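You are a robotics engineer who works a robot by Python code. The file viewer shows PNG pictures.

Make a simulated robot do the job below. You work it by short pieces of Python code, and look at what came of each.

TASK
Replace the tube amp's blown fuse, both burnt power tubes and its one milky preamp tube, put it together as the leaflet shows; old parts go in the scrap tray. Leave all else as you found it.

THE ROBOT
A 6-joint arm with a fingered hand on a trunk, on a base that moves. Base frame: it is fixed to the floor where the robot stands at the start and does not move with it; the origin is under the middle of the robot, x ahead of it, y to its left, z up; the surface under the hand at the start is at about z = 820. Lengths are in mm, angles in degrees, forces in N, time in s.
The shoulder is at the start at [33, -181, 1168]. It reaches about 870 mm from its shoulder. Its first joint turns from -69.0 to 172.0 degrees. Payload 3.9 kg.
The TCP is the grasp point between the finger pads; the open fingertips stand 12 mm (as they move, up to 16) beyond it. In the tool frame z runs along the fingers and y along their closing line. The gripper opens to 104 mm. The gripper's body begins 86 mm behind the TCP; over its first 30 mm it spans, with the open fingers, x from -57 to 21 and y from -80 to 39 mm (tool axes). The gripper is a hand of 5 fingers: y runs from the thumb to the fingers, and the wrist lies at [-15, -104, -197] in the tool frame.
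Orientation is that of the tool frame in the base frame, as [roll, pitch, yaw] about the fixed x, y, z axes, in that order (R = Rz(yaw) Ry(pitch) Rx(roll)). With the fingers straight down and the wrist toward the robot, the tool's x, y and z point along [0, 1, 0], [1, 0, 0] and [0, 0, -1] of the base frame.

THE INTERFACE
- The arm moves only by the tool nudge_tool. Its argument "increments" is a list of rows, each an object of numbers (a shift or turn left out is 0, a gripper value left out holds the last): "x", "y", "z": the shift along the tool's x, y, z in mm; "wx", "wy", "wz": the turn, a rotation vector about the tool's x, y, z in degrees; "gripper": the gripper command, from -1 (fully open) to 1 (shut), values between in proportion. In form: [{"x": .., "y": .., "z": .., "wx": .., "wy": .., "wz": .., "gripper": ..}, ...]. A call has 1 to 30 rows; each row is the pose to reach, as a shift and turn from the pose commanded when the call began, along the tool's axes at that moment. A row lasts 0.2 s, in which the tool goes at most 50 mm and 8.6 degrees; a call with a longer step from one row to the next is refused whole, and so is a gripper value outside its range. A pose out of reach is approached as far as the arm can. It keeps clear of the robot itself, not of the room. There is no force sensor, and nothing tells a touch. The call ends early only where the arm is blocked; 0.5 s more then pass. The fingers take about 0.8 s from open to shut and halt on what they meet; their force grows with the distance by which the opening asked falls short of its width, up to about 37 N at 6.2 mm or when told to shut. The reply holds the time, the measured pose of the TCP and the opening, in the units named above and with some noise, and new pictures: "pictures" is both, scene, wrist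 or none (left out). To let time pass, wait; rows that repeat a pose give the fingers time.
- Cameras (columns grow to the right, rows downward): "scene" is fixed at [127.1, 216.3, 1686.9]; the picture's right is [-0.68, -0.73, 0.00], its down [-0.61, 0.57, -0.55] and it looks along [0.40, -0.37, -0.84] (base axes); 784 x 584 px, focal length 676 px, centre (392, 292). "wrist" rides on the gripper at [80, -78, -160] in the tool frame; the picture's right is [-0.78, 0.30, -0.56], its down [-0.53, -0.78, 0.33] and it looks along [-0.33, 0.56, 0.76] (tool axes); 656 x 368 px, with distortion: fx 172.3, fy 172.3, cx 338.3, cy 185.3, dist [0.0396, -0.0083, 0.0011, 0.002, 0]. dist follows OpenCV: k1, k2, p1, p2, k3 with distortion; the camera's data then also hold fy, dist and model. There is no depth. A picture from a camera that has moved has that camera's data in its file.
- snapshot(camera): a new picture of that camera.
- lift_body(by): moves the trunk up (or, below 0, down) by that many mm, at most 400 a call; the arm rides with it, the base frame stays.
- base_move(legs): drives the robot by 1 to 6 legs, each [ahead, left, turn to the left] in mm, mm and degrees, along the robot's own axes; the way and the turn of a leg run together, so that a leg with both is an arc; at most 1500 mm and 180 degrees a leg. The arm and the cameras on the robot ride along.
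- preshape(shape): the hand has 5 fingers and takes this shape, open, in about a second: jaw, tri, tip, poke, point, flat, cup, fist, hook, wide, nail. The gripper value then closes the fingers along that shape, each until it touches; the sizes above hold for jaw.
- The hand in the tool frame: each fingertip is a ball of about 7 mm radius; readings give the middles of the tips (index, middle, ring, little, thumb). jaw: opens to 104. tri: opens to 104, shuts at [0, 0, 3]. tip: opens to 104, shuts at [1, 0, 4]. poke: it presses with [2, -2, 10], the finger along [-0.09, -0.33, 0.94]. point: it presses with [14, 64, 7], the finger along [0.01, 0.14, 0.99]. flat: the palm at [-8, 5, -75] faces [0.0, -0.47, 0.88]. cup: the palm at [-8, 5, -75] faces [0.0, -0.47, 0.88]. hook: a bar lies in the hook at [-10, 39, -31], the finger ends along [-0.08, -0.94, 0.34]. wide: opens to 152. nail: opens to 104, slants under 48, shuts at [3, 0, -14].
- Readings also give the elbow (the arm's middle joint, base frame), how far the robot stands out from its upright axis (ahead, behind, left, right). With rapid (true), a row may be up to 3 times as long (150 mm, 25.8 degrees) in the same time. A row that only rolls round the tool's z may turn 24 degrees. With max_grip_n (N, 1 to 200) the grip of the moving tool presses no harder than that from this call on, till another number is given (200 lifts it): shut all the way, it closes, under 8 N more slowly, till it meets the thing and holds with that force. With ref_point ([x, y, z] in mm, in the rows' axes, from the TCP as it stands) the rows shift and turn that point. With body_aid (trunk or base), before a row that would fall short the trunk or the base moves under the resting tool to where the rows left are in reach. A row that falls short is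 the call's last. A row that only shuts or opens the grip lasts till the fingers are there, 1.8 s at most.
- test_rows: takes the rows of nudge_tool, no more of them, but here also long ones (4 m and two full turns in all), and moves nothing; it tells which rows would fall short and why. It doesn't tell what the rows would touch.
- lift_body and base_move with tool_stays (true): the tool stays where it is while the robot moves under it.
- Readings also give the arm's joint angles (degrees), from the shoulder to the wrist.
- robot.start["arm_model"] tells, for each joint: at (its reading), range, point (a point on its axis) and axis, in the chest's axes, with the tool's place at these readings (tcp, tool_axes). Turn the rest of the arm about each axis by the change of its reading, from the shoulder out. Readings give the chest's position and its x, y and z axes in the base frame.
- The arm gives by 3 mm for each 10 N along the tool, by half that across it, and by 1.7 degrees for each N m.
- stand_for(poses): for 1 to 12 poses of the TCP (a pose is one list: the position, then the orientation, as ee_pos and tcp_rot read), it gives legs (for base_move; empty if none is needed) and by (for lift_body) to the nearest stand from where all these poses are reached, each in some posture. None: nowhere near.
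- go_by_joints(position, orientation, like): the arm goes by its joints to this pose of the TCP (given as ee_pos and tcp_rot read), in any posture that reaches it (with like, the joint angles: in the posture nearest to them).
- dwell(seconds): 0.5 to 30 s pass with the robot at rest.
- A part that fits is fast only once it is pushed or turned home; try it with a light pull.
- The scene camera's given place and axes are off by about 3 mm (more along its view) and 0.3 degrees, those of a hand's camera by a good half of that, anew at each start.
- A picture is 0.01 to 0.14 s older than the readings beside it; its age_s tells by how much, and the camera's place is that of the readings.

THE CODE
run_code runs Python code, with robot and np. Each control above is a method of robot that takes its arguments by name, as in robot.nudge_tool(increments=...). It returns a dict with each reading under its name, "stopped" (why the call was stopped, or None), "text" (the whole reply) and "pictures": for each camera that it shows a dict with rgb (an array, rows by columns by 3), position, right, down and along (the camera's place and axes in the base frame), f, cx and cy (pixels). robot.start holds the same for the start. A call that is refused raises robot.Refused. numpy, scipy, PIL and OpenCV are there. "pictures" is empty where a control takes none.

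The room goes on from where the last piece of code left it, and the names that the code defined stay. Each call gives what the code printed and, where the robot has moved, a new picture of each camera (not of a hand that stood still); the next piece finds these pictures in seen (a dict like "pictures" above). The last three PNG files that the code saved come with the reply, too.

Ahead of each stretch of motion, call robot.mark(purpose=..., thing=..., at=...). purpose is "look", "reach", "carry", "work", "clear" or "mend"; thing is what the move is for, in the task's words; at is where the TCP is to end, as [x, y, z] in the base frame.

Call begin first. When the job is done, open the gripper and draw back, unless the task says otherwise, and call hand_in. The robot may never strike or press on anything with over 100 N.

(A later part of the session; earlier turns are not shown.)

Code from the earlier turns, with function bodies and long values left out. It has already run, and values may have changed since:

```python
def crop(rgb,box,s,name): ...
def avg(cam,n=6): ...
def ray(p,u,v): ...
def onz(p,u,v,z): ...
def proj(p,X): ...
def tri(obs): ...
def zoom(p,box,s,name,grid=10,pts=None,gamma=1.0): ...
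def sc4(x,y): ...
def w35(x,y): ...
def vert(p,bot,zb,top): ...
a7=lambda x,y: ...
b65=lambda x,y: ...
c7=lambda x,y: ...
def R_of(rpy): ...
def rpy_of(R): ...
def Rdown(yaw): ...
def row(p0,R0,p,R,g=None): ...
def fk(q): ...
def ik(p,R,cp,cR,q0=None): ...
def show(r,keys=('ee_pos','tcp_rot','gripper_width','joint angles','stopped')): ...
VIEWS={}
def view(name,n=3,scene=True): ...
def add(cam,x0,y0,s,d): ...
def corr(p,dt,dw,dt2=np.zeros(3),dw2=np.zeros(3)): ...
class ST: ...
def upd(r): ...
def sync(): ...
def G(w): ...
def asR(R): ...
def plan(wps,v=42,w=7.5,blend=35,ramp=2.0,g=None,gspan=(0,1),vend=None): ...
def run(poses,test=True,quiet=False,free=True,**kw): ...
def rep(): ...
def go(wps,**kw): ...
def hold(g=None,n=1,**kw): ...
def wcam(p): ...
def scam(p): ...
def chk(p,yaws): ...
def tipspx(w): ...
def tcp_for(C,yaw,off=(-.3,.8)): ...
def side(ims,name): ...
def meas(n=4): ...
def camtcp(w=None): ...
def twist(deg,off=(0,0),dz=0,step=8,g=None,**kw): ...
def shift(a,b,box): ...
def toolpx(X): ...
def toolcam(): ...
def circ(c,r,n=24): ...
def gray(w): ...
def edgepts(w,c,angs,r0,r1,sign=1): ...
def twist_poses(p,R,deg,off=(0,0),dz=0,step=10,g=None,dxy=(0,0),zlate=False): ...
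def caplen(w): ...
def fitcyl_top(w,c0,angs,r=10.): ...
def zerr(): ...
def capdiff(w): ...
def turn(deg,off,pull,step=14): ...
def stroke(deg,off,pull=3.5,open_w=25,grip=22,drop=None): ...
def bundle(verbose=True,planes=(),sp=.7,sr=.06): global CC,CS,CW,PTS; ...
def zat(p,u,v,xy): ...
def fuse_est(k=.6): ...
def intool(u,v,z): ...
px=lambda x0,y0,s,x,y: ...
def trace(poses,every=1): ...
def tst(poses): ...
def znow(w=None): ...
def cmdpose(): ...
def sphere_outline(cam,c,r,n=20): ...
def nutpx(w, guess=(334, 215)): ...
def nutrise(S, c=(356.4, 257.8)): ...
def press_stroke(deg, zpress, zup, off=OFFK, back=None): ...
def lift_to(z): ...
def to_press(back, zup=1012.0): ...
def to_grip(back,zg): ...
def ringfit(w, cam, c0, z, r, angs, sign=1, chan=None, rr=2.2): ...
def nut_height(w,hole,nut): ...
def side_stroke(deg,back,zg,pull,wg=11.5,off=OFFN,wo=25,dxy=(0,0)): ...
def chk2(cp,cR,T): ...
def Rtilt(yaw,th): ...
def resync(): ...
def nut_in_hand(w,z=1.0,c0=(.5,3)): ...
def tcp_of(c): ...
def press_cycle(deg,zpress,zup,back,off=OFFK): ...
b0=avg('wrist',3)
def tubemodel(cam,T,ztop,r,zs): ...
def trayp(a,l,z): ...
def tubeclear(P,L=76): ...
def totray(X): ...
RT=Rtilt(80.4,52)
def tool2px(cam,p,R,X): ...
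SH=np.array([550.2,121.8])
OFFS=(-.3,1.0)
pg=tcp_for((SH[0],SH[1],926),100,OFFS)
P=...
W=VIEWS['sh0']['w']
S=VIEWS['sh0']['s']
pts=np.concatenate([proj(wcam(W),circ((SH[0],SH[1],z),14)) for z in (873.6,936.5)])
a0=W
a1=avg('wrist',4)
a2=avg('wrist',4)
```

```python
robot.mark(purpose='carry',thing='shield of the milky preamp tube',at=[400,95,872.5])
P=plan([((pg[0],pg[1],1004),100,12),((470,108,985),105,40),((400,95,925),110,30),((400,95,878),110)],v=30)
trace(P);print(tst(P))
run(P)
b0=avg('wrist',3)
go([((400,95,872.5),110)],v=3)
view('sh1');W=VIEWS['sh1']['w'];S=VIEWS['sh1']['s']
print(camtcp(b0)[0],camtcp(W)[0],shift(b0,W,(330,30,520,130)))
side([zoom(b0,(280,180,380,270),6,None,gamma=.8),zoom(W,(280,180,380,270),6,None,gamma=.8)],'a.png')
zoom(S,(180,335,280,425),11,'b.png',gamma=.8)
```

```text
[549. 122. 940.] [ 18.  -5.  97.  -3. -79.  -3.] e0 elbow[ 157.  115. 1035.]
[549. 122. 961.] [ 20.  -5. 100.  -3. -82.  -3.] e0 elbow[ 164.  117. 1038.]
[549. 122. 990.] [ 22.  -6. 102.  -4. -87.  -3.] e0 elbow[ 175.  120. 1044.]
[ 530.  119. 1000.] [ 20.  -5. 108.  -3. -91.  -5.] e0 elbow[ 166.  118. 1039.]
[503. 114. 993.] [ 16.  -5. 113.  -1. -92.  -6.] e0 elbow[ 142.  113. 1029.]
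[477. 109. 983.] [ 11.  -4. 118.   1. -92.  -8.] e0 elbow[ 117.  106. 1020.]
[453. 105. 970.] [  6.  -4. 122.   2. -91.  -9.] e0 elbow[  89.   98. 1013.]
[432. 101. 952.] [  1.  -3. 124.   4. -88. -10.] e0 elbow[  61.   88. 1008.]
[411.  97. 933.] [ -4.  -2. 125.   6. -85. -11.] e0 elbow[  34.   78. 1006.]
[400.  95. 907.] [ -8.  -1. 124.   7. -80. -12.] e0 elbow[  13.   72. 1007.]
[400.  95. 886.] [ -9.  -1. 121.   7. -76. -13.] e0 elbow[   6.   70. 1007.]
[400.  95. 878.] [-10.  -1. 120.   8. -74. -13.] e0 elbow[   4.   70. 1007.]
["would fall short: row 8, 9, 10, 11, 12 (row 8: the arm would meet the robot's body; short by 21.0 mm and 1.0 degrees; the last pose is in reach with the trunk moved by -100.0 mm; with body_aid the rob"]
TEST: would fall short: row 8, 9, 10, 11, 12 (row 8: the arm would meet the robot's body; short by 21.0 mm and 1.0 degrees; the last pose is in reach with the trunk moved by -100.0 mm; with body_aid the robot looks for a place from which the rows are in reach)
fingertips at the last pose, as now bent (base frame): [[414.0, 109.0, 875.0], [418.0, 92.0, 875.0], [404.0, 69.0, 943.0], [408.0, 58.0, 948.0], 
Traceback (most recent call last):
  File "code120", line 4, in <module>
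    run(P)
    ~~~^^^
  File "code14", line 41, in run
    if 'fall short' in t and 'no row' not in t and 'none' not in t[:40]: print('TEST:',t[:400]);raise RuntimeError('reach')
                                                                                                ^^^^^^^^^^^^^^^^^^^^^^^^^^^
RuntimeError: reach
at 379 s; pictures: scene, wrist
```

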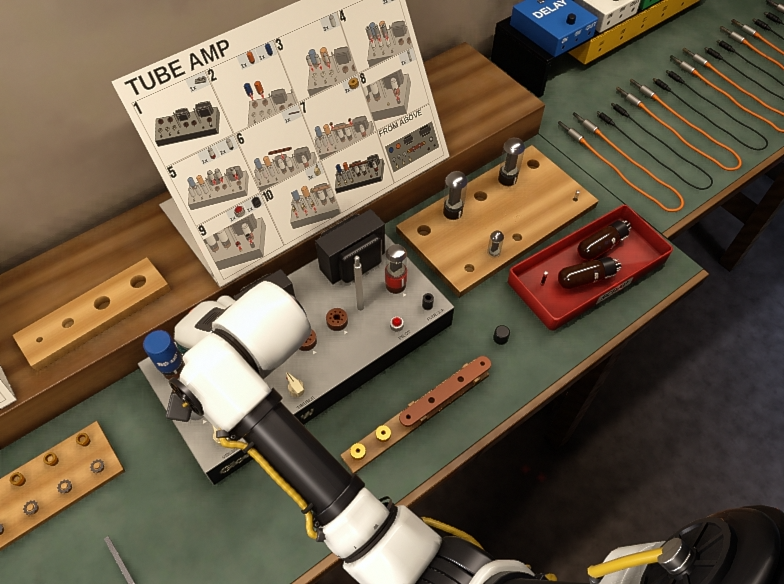

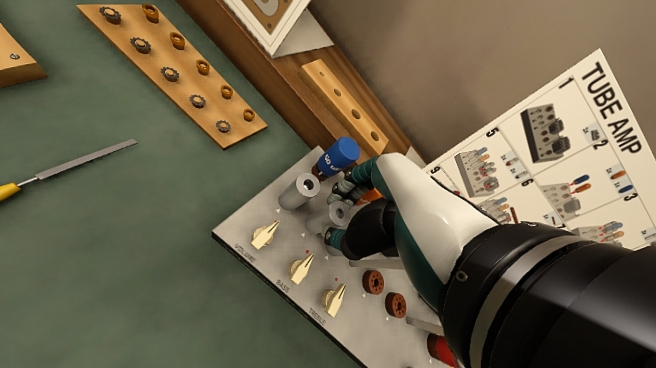

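```python
for xy,yaw in [((400,95),125),((400,95),135),((415,90),120),((415,90),130),((415,110),130),((420,120),135),((410,80),120),((420,70),115)]:
    P=plan([((pg[0],pg[1],1004),100,12),((475,108,985),(100+yaw)/2,40),((*xy,925),yaw,30),((*xy,872),yaw)],v=30)
    print(xy,yaw,tst(P)[0][:110])
```

```text
(400, 95) 125 every row is in reach
(400, 95) 135 every row is in reach
(415, 90) 120 every row is in reach
(415, 90) 130 every row is in reach
(415, 110) 130 every row is in reach
(420, 120) 135 every row is in reach
(410, 80) 120 every row is in reach
(420, 70) 115 every row is in reach
at 379 s; pictures: scene, wrist
```

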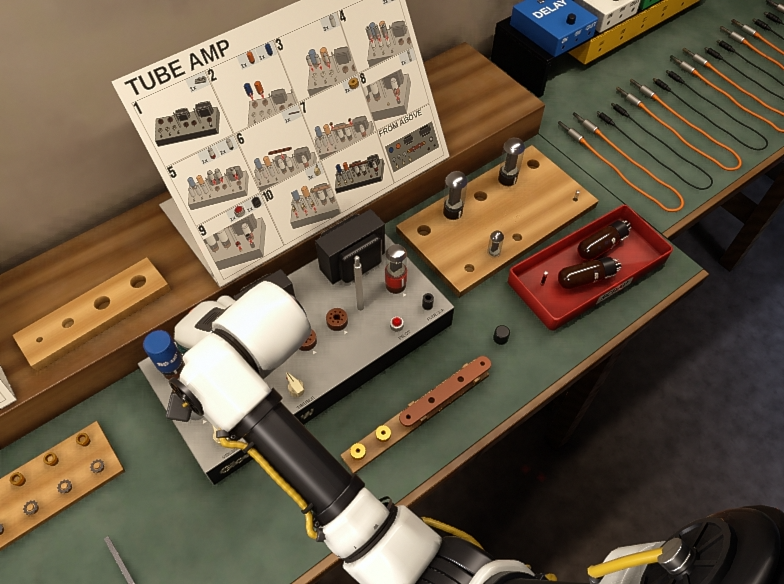

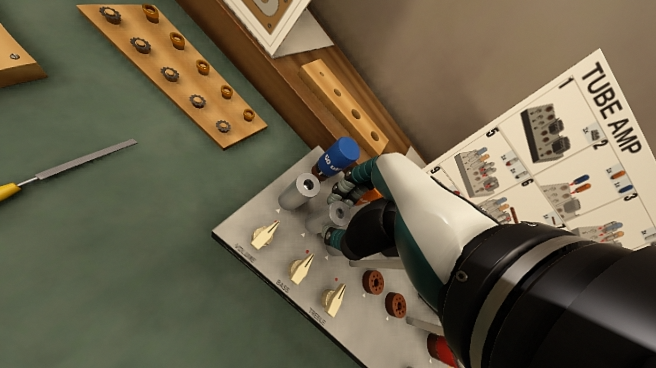

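```python
SHP=(410,95);SHY=124
robot.mark(purpose='carry',thing='shield of the milky preamp tube',at=[410,95,872.5])
P=plan([((pg[0],pg[1],1004),100,12),((475,108,985),112,40),((*SHP,928),SHY,30),((*SHP,878),SHY)],v=32)
run(P)
b0=avg('wrist',3)
go([((*SHP,872.5),SHY)],v=3)
view('sh1');W=VIEWS['sh1']['w'];S=VIEWS['sh1']['s']
print(camtcp(b0)[0],camtcp(W)[0],shift(b0,W,(330,30,520,130)))
side([zoom(b0,(280,180,380,270),6,None,gamma=.8),zoom(W,(280,180,380,270),6,None,gamma=.8)],'a.png')
zoom(S,(180,335,280,425),11,'b.png',gamma=.8)
```

```text
pos [409.7  94.1 877.1] rot [-179.9, -0.2, 123.8] w 21.7 | err [-0.3 -0.9 -0.9] [ 0.11  0.19 -0.2 ] | q [ -7.   5.   0. 118.  20. -77. -23.] chest z 1338.0
pos [409.6  95.6 871.6] rot [-179.8, -0.3, 123.8] w 21.7 | err [-0.4  0.6 -0.9] [ 0.14  0.33 -0.2 ] | q [ -7.   5.   0. 117.  20. -76. -23.] chest z 1338.0
[409.6  95.2 876.9] [409.6  94.4 872.3] [1.9900000095367432, -2.319999933242798]
at 384 s; pictures: scene, wrist, a.png, b.png
```

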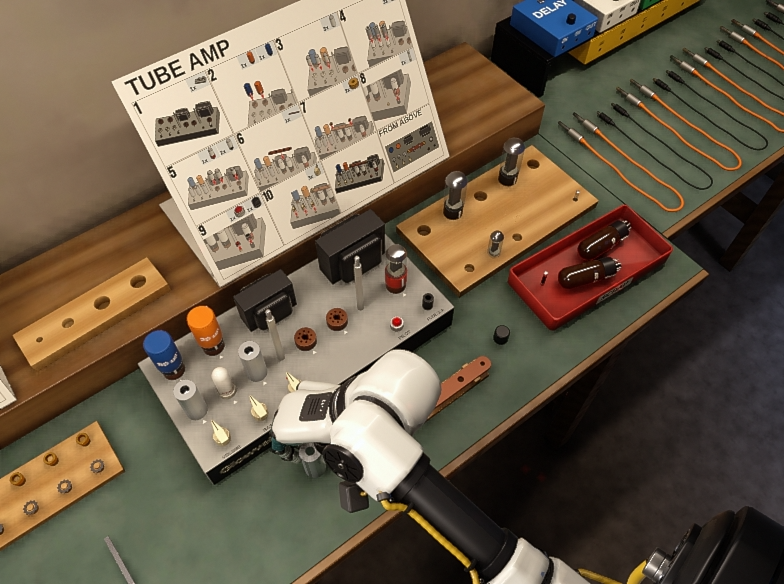

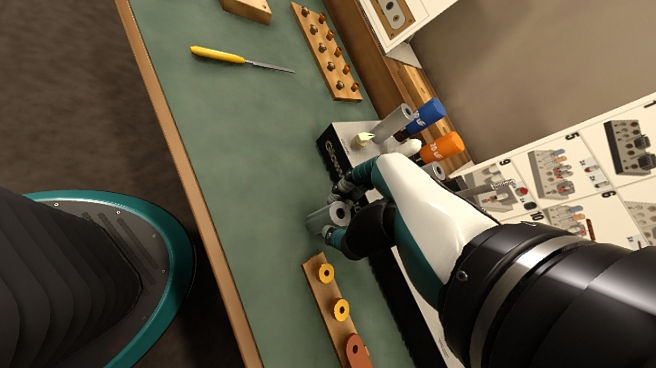

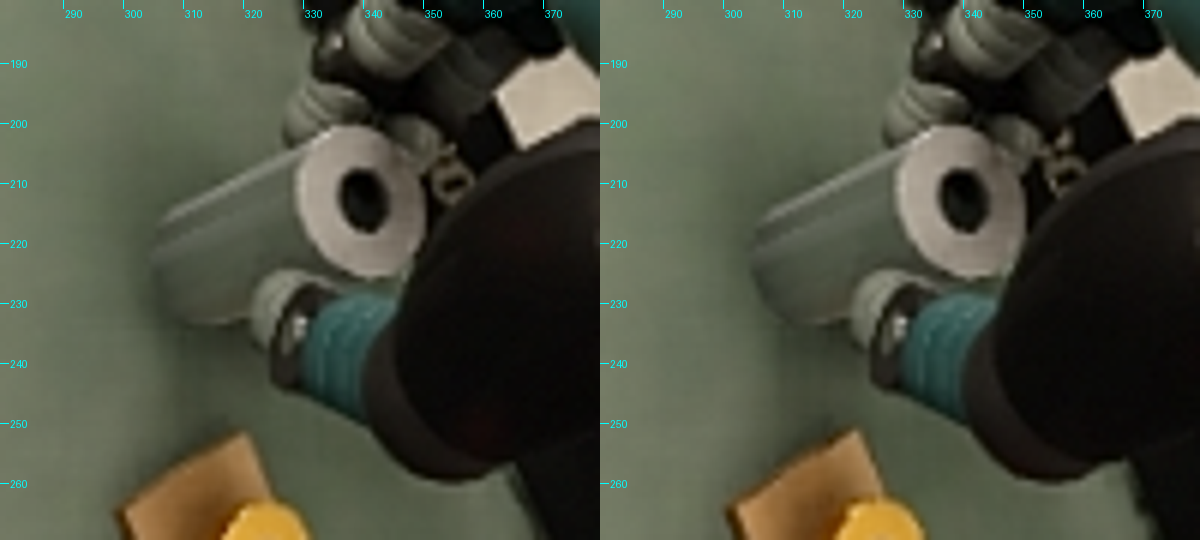

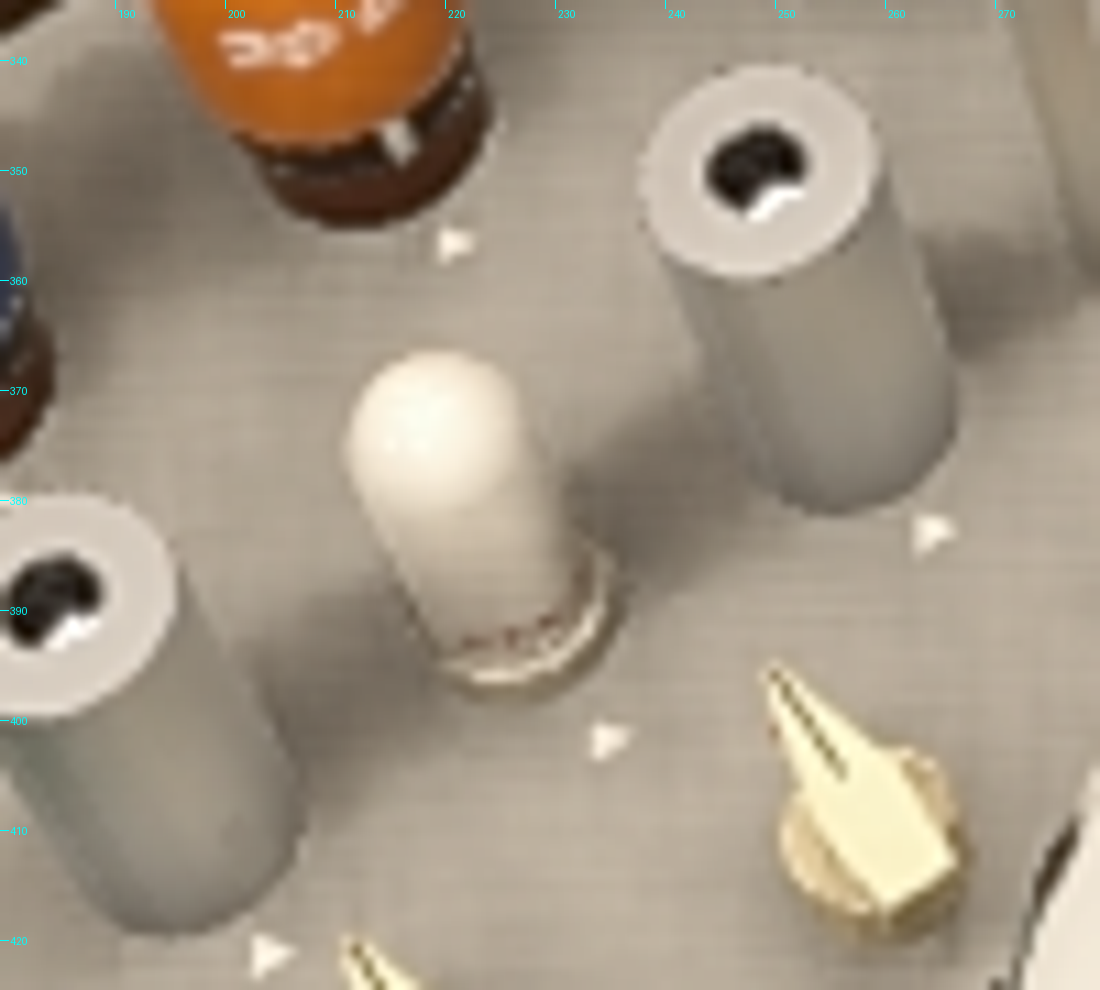

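```python
def dz_from(a,b,X,box):
    # vertical drop of the hand from a to b, from the image shift of a patch around the world point X
    s=np.array(shift(a,b,box));J=proj(wcam(a),np.array(X)+[0,0,1])-proj(wcam(a),X)
    return round(float(s@J/(J@J)),2)
BX=(330,315,375,365);XB=onz(wcam(W),352,340,838)
print(dz_from(b0,W,XB,BX))
go([((*SHP,871.2),SHY)],v=3)
b1=avg('wrist',3);print(dz_from(W,b1,XB,BX))
robot.mark(purpose='clear',thing='shield of the milky preamp tube',at=[410,95,871.2])
hold(G(42))
b2=avg('wrist',3);print(dz_from(b1,b2,XB,BX))
SHPARK=(ST.cp_.copy(),ST.cR_.copy());SHPIMG=b2
side([zoom(b1,(280,180,380,270),6,None,gamma=.8),zoom(b2,(280,180,380,270),6,None,gamma=.8)],'a.png')
pts=tubemodel(CC['S'],SH,930,10.5,[(873.6,12),(881,12)])
zoom(S,(200,355,250,410),16,'b.png',gamma=1.2,pts=pts)
zoom(W,(370,120,440,180),14,'c.png',gamma=1.2,pts=tubemodel(wcam(W),SH,930,10.5,[(873.6,12),(881,12)]))
```

```text
4.85
pos [409.7  96.  871.6] rot [-179.9, -0.2, 123.8] w 21.7 | err [-0.3  1.   0.4] [ 0.11  0.19 -0.2 ] | q [ -7.   5.   0. 117.  20. -76. -23.] chest z 1338.1
1.42
pos [409.6  96.  871.4] rot [-179.8, -0.2, 123.8] w 43.3 | err [-0.4  1.   0.2] [ 0.05  0.28 -0.2 ] | q [ -7.   5.   0. 117.  20. -76. -23.] chest z 1338.0
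0.2
at 386 s; pictures: scene, wrist, a.png, b.png, c.png
```

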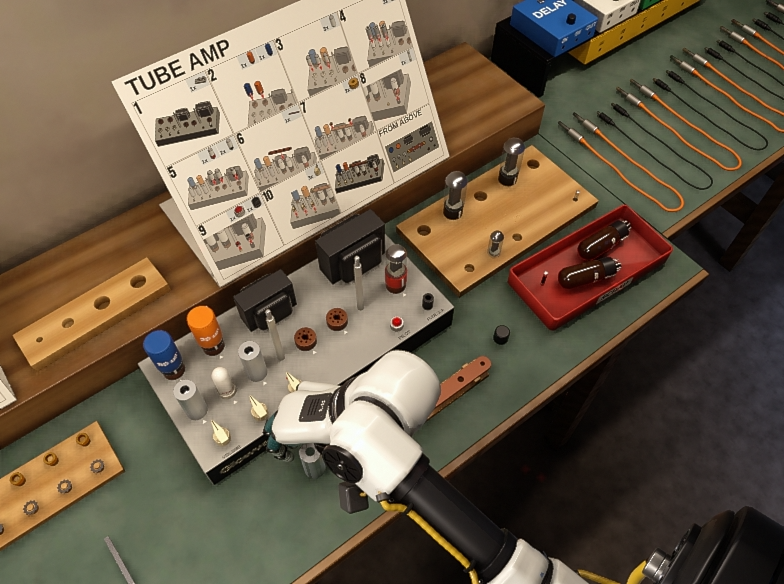

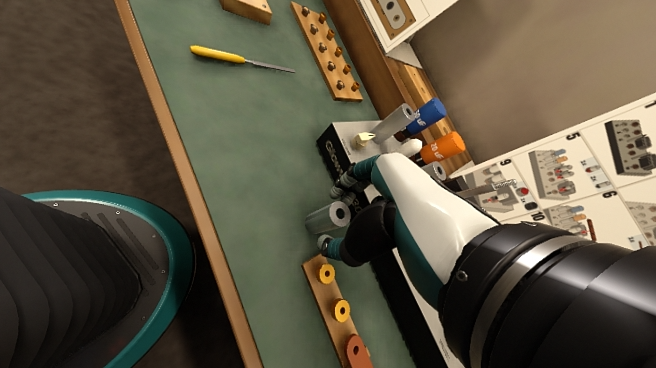

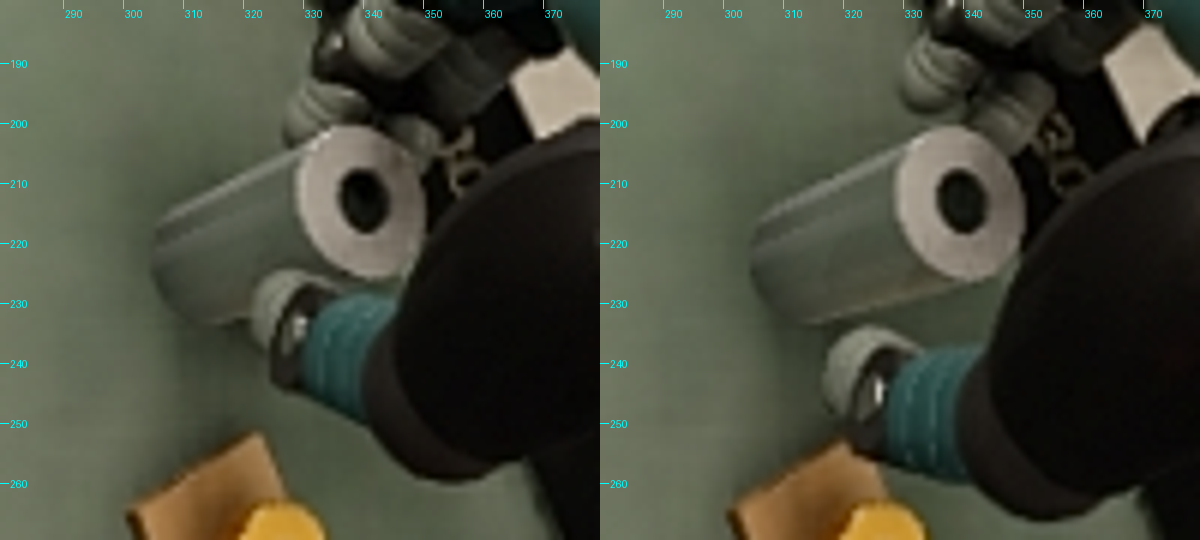

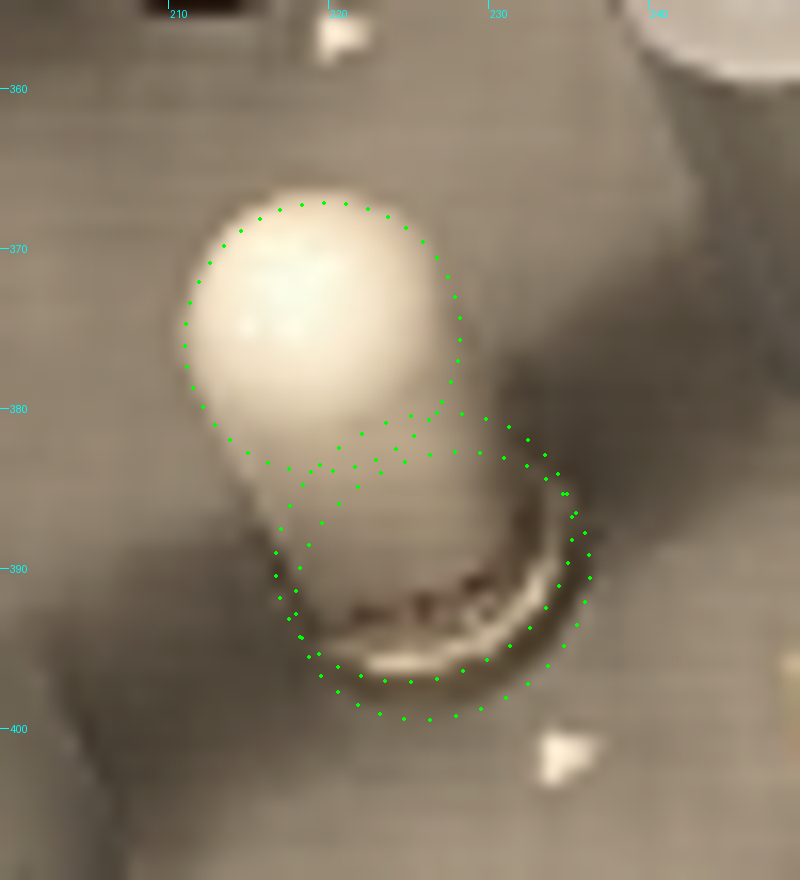

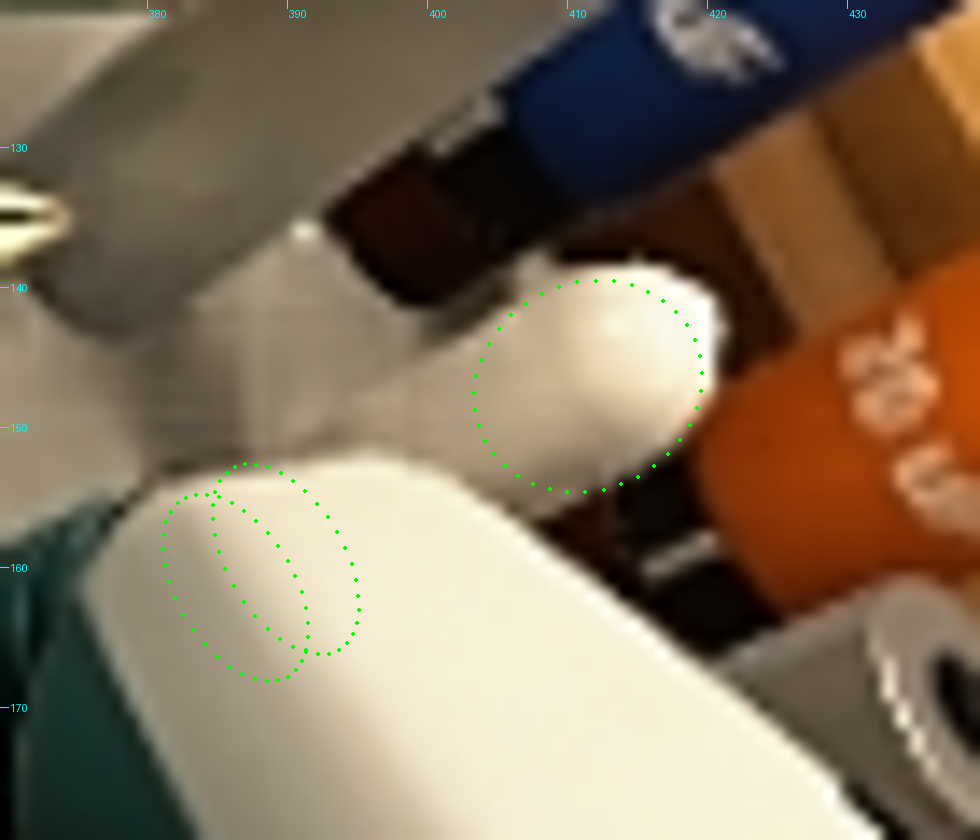

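```python
OFFP=(-.3,1.3)
pg=tcp_for((SH[0],SH[1],917),100,OFFP)
robot.mark(purpose='reach',thing='milky preamp tube',at=pg.round(1).tolist())
P=plan([((*SHP,925),SHY,18),((480,110,968),110,40),((pg[0],pg[1],966),100,16),(pg,100)],v=32,g=G(37),gspan=(.3,.7))
trace(P);print(tst(P))
run(P)
view('p0',n=5);W=VIEWS['p0']['w'];S=VIEWS['p0']['s']
pts=tubemodel(wcam(W),SH,932,10.5,[(873.6,11.5),(882,11.5)])
side([zoom(W,(285,185,365,255),8,None,pts=pts,gamma=.9),zoom(W,(285,185,365,255),8,None,gamma=.9)],'a.png')
print(camtcp(W)[0],ST.tips)
```

```text
[410.  95. 879.] [ -7.   6. 118.  21. -77. -23.] e0 elbow[  26.   33. 1009.]
[410.  95. 903.] [ -6.   7. 121.  21. -81. -21.] e0 elbow[  32.   31. 1009.]
[420.  97. 930.] [ -2.   6. 123.  19. -86. -18.] e0 elbow[  50.   38. 1009.]
[445. 102. 946.] [  3.   2. 121.  14. -88. -15.] e0 elbow[  77.   61. 1010.]
[472. 108. 960.] [  8.  -1. 117.   8. -89. -12.] e0 elbow[ 104.   83. 1016.]
[500. 113. 967.] [ 13.  -3. 111.   3. -88.  -9.] e0 elbow[ 129.  100. 1024.]
[530. 119. 967.] [ 17.  -5. 105.  -1. -85.  -6.] e0 elbow[ 152.  111. 1033.]
[549. 122. 949.] [ 19.  -5.  98.  -3. -80.  -3.] e0 elbow[ 159.  116. 1037.]
[549. 122. 925.] [ 17.  -5.  96.  -3. -76.  -3.] e0 elbow[ 152.  114. 1034.]
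[549. 122. 917.] [ 17.  -5.  95.  -3. -75.  -3.] e0 elbow[ 150.  113. 1033.]
['every row is in reach']
pos [549.6 121.2 916.9] rot [-180.0, 0.2, 100.0] w 38.3 | err [ 0.73 -0.67 -0.1 ] [-0.2  -0.03  0.  ] | q [ 17.  -5.   0.  95.  -4. -75.  -3.] chest z 1336.8
[550.1 121.1 916.6] [[  8.9  24.6   3.1]
 [ -9.6  26.1   3.3]
 [-25.1  -6.6 -54. ]
 [-35.7  -8.  -61.8]
 [ -0.3 -25.7   2.6]]
at 388 s; pictures: scene, wrist, a.png
```

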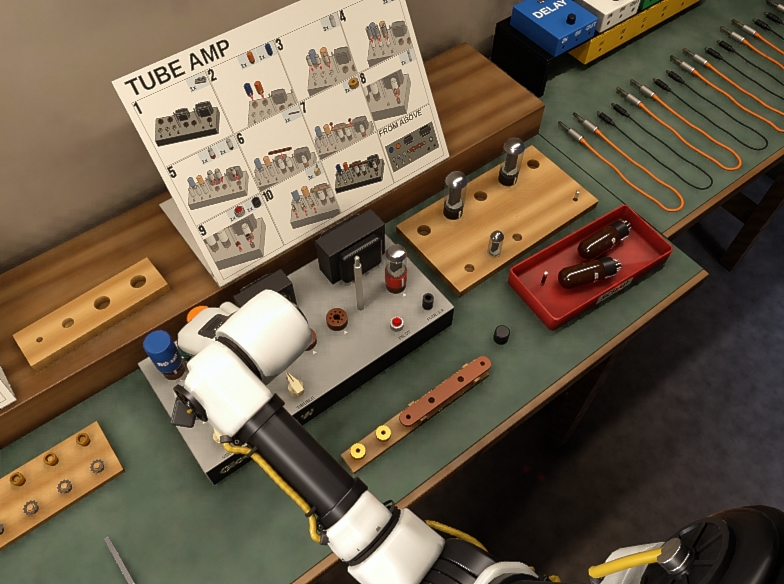

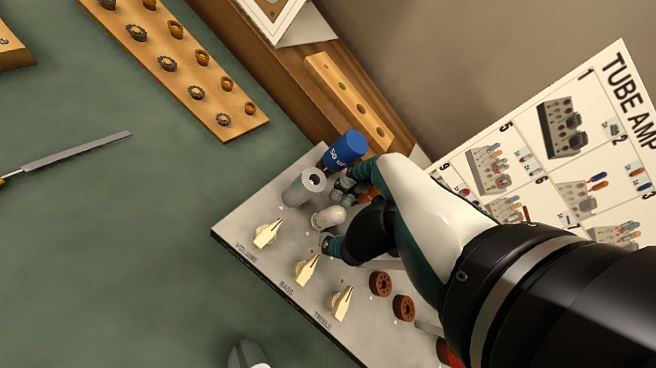

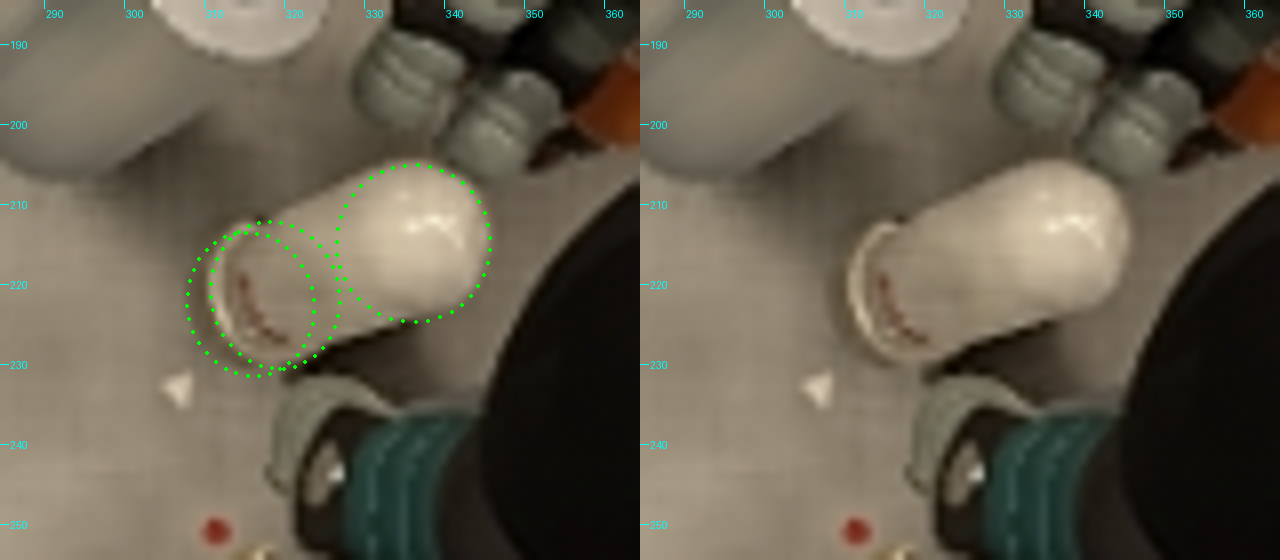

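```python
a0=W
hold(1.0,max_grip_n=18)
a1=avg('wrist',6);print(ST.tips,shift(a0,a1,(215,180,290,300)))
PGRIP=dict(p=ST.cp_.copy(),R=ST.cR_.copy(),img=a1,tips=ST.tips.copy())
robot.mark(purpose='work',thing='milky preamp tube',at=[pg[0],pg[1],926])
go([(pg+[0,0,9],100)],v=3)
a2=avg('wrist',4);print(ST.tips,camtcp(a2)[0])
side([zoom(a1,(285,185,365,255),8,None,gamma=.9),zoom(a2,(285,185,365,255),8,None,gamma=.9)],'a.png')
```

```text
pos [548.8 121.3 917. ] rot [-180.0, 0.1, 99.8] w 13.9 | err [-0.07 -0.57  0.  ] [-0.1  -0.02 -0.2 ] | q [ 17.  -6.   0.  95.  -4. -75.  -3.] chest z 1336.8
[[  8.5  13.1   3.6]
 [ -9.   11.    3.7]
 [-24.9  -5.8 -65.1]
 [-36.1  -6.9 -69.6]
 [  0.5 -15.5   2.1]] [1.1299999952316284, -0.009999999776482582]
pos [548.8 120.3 926.1] rot [-180.0, 0.1, 99.8] w 13.7 | err [-0.07 -1.57  0.1 ] [-0.1  -0.02 -0.2 ] | q [ 17.  -6.   0.  96.  -4. -76.  -3.] chest z 1336.8
[[  8.5  13.1   3.6]
 [ -9.   11.    3.7]
 [-24.4  -4.8 -65.1]
 [-36.1  -6.9 -69.6]
 [  0.5 -15.5   2.1]] [549.5 121.4 926.5]
at 393 s; pictures: scene, wrist, a.png
```

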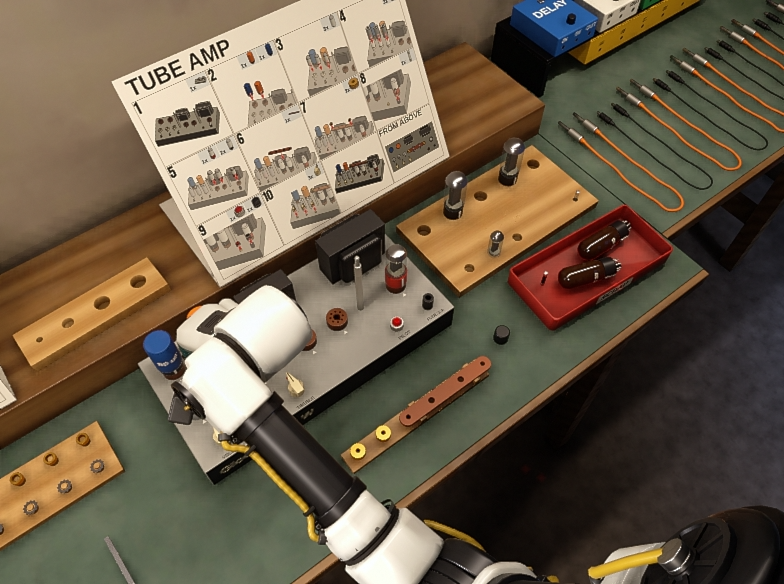

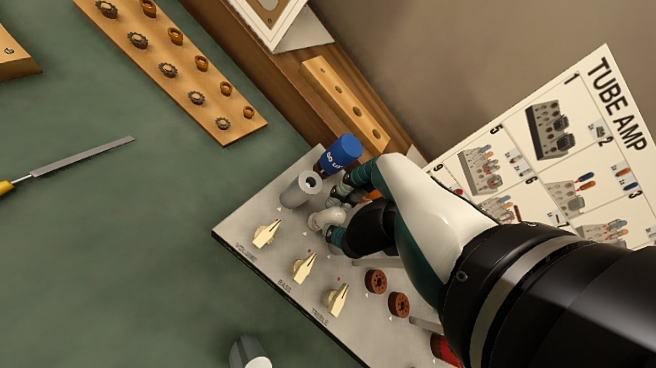

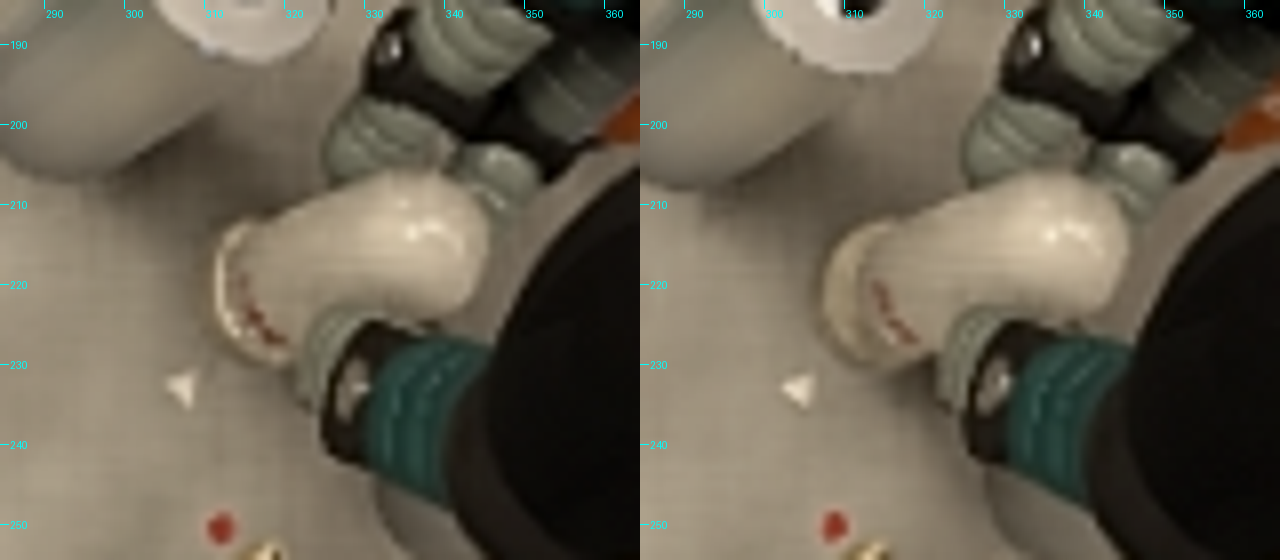

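```python
side([zoom(VIEWS['tr3']['w'],(270,0,360,65),7,None,gamma=.6),zoom(VIEWS['tr4']['w'],(295,0,385,65),7,None,gamma=.6)],'a.png')
side([zoom(VIEWS['tr1']['w'],(310,20,420,140),6,None,gamma=.6),zoom(VIEWS['tr2']['w'],(325,20,435,140),6,None,gamma=.6)],'b.png')
zoom(avg('scene',8),(475,220,520,265),18,'c.png',gamma=.8)
RP=Rtilt(60,35)
P=plan([((pg[0],pg[1],962),100,14),((470,85,968),102,40),((425,-180,950),Rtilt(80,24),60),(trayp(28,-18,905),RP,25),(trayp(32,-18,872),RP)],v=44,w=7)
trace(P);print(tst(P));tubeclear(P,43)
```

```text
[549. 122. 937.] [ 18.  -5.  97.  -3. -78.  -3.] e0 elbow[ 156.  115. 1034.]
[538. 117. 963.] [ 18.  -5. 103.  -3. -84.  -4.] e0 elbow[ 156.  113. 1034.]
[501. 100. 966.] [ 12.  -2. 112.   0. -87.  -4.] e0 elbow[ 127.   95. 1021.]
[472.  72. 967.] [  7.   2. 118.   3. -89.  -3.] e0 elbow[ 101.   66. 1013.]
[461.  32. 964.] [  4.   8. 120.   3. -88.   1.] e0 elbow[  88.   29. 1013.]
[454.  -8. 962.] [  1.  14. 121.   4. -86.   5.] e0 elbow[  76.   -8. 1018.]
[447. -48. 959.] [ -2.  21. 121.   4. -84.  10.] e0 elbow[  64.  -46. 1029.]
[441. -89. 956.] [ -5.  28. 120.   4. -82.  16.] e0 elbow[  52.  -83. 1044.]
[ 434. -129.  953.] [ -9.  34. 118.   3. -79.  21.] e0 elbow[  41. -117. 1064.]
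[ 425. -169.  949.] [-12.  40. 115.   3. -76.  27.] e0 elbow[  32. -146. 1085.]
[ 413. -207.  941.] [-16.  45. 112.   2. -74.  34.] e0 elbow[  25. -168. 1106.]
[ 398. -244.  931.] [-19.  49. 108.   1. -73.  39.] e0 elbow[  20. -182. 1122.]
[ 383. -281.  920.] [-20.  51. 104.  -0. -72.  43.] e0 elbow[  18. -190. 1132.]
[ 368. -317.  908.] [-21.  51.  98.  -1. -71.  46.] e0 elbow[  18. -192. 1134.]
[ 363. -332.  883.] [-18.  47.  92.  -5. -68.  45.] e0 elbow[  19. -177. 1116.]
[ 362. -334.  872.] [-17.  45.  89.  -7. -66.  44.] e0 elbow[  20. -169. 1108.]
['every row is in reach']
[549. 122. 894.] [538. 117. 920.] [501. 100. 923.] [472.  70. 924.] [461.  29. 922.] [454. -14. 919.] [447. -57. 917.] [ 439. -100.  915.] [ 432. -143.  913.] [ 422. -185.  909.] [ 408. -225.  902.] [ 392. -264.  893.] [ 374. -301.  883.] [ 357. -338.  872.] [ 350. -354.  848.] [ 350. -355.  837.]
at 393 s; pictures: scene, wrist, a.png, b.png, c.png
```

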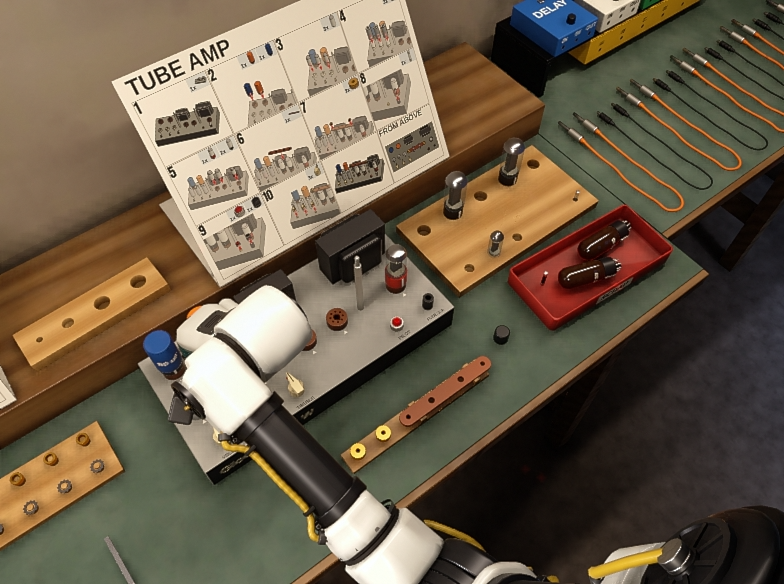

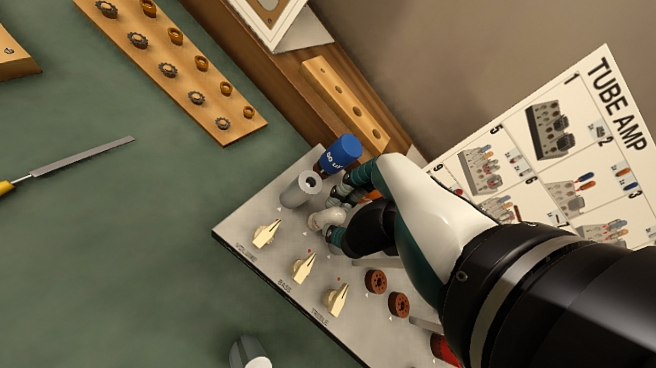

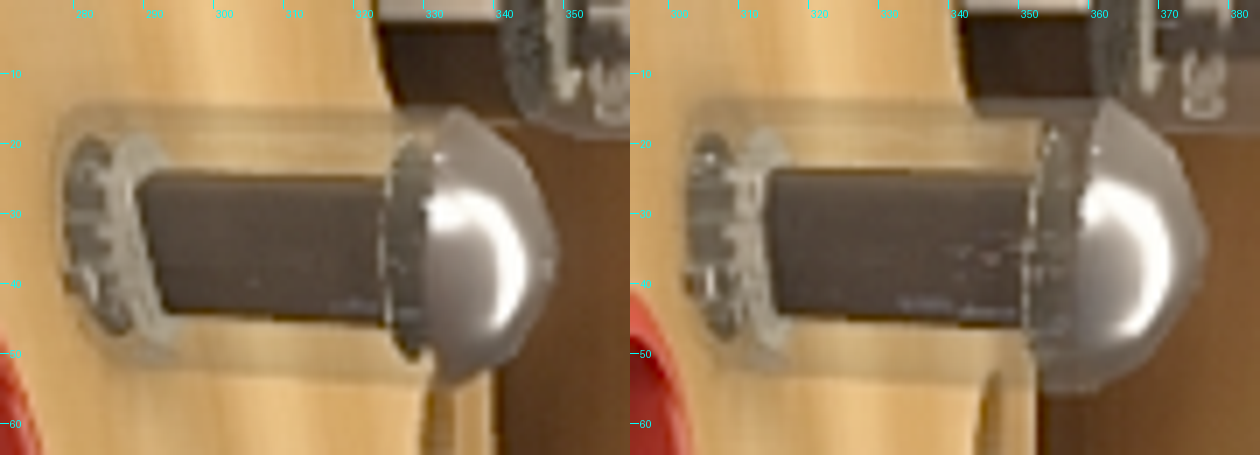

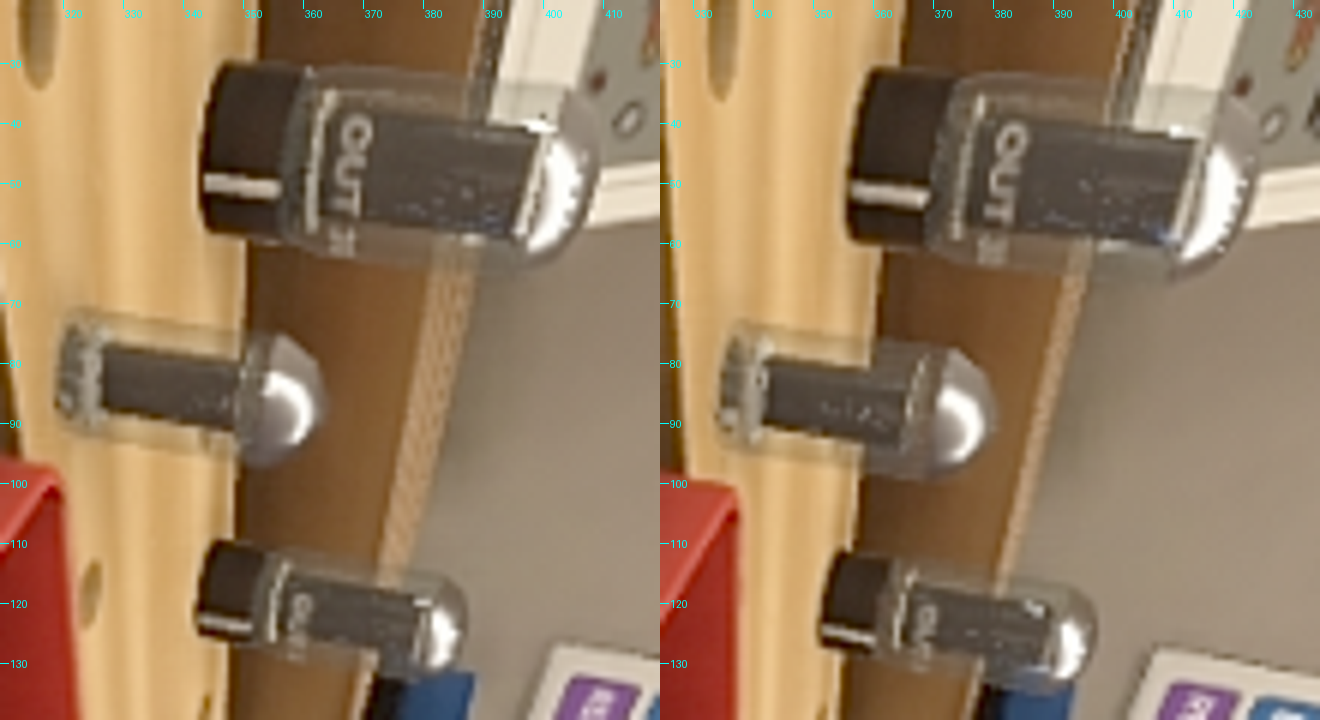

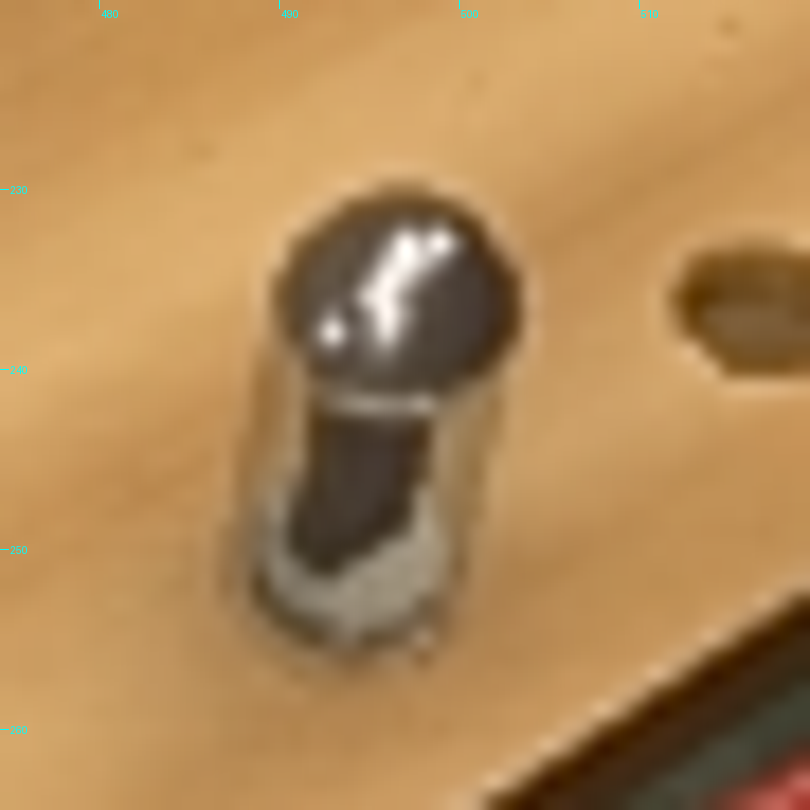

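```python
robot.mark(purpose='carry',thing='milky preamp tube',at=trayp(32,-18,861).round(1).tolist())
run(P)
view('tr5');W=VIEWS['tr5']['w'];S=VIEWS['tr5']['s']
zoom(W,(240,130,420,290),6,'a.png',gamma=.7)
zoom(S,(490,220,640,350),7,'b.png',gamma=.8)
zoom(avg('scene',10),(205,370,250,410),20,'c.png',gamma=1)
```

```text
pos [ 360.8 -333.8  871.3] rot [-179.9, 35.0, 60.2] w 13.4 | err [-1.62 -0.25 -0.7 ] [0.04 0.07 0.14] | q [-18.  46.   0.  91.  -7. -67.  45.] chest z 1338.1
at 397 s; pictures: scene, wrist, a.png, b.png, c.png
```

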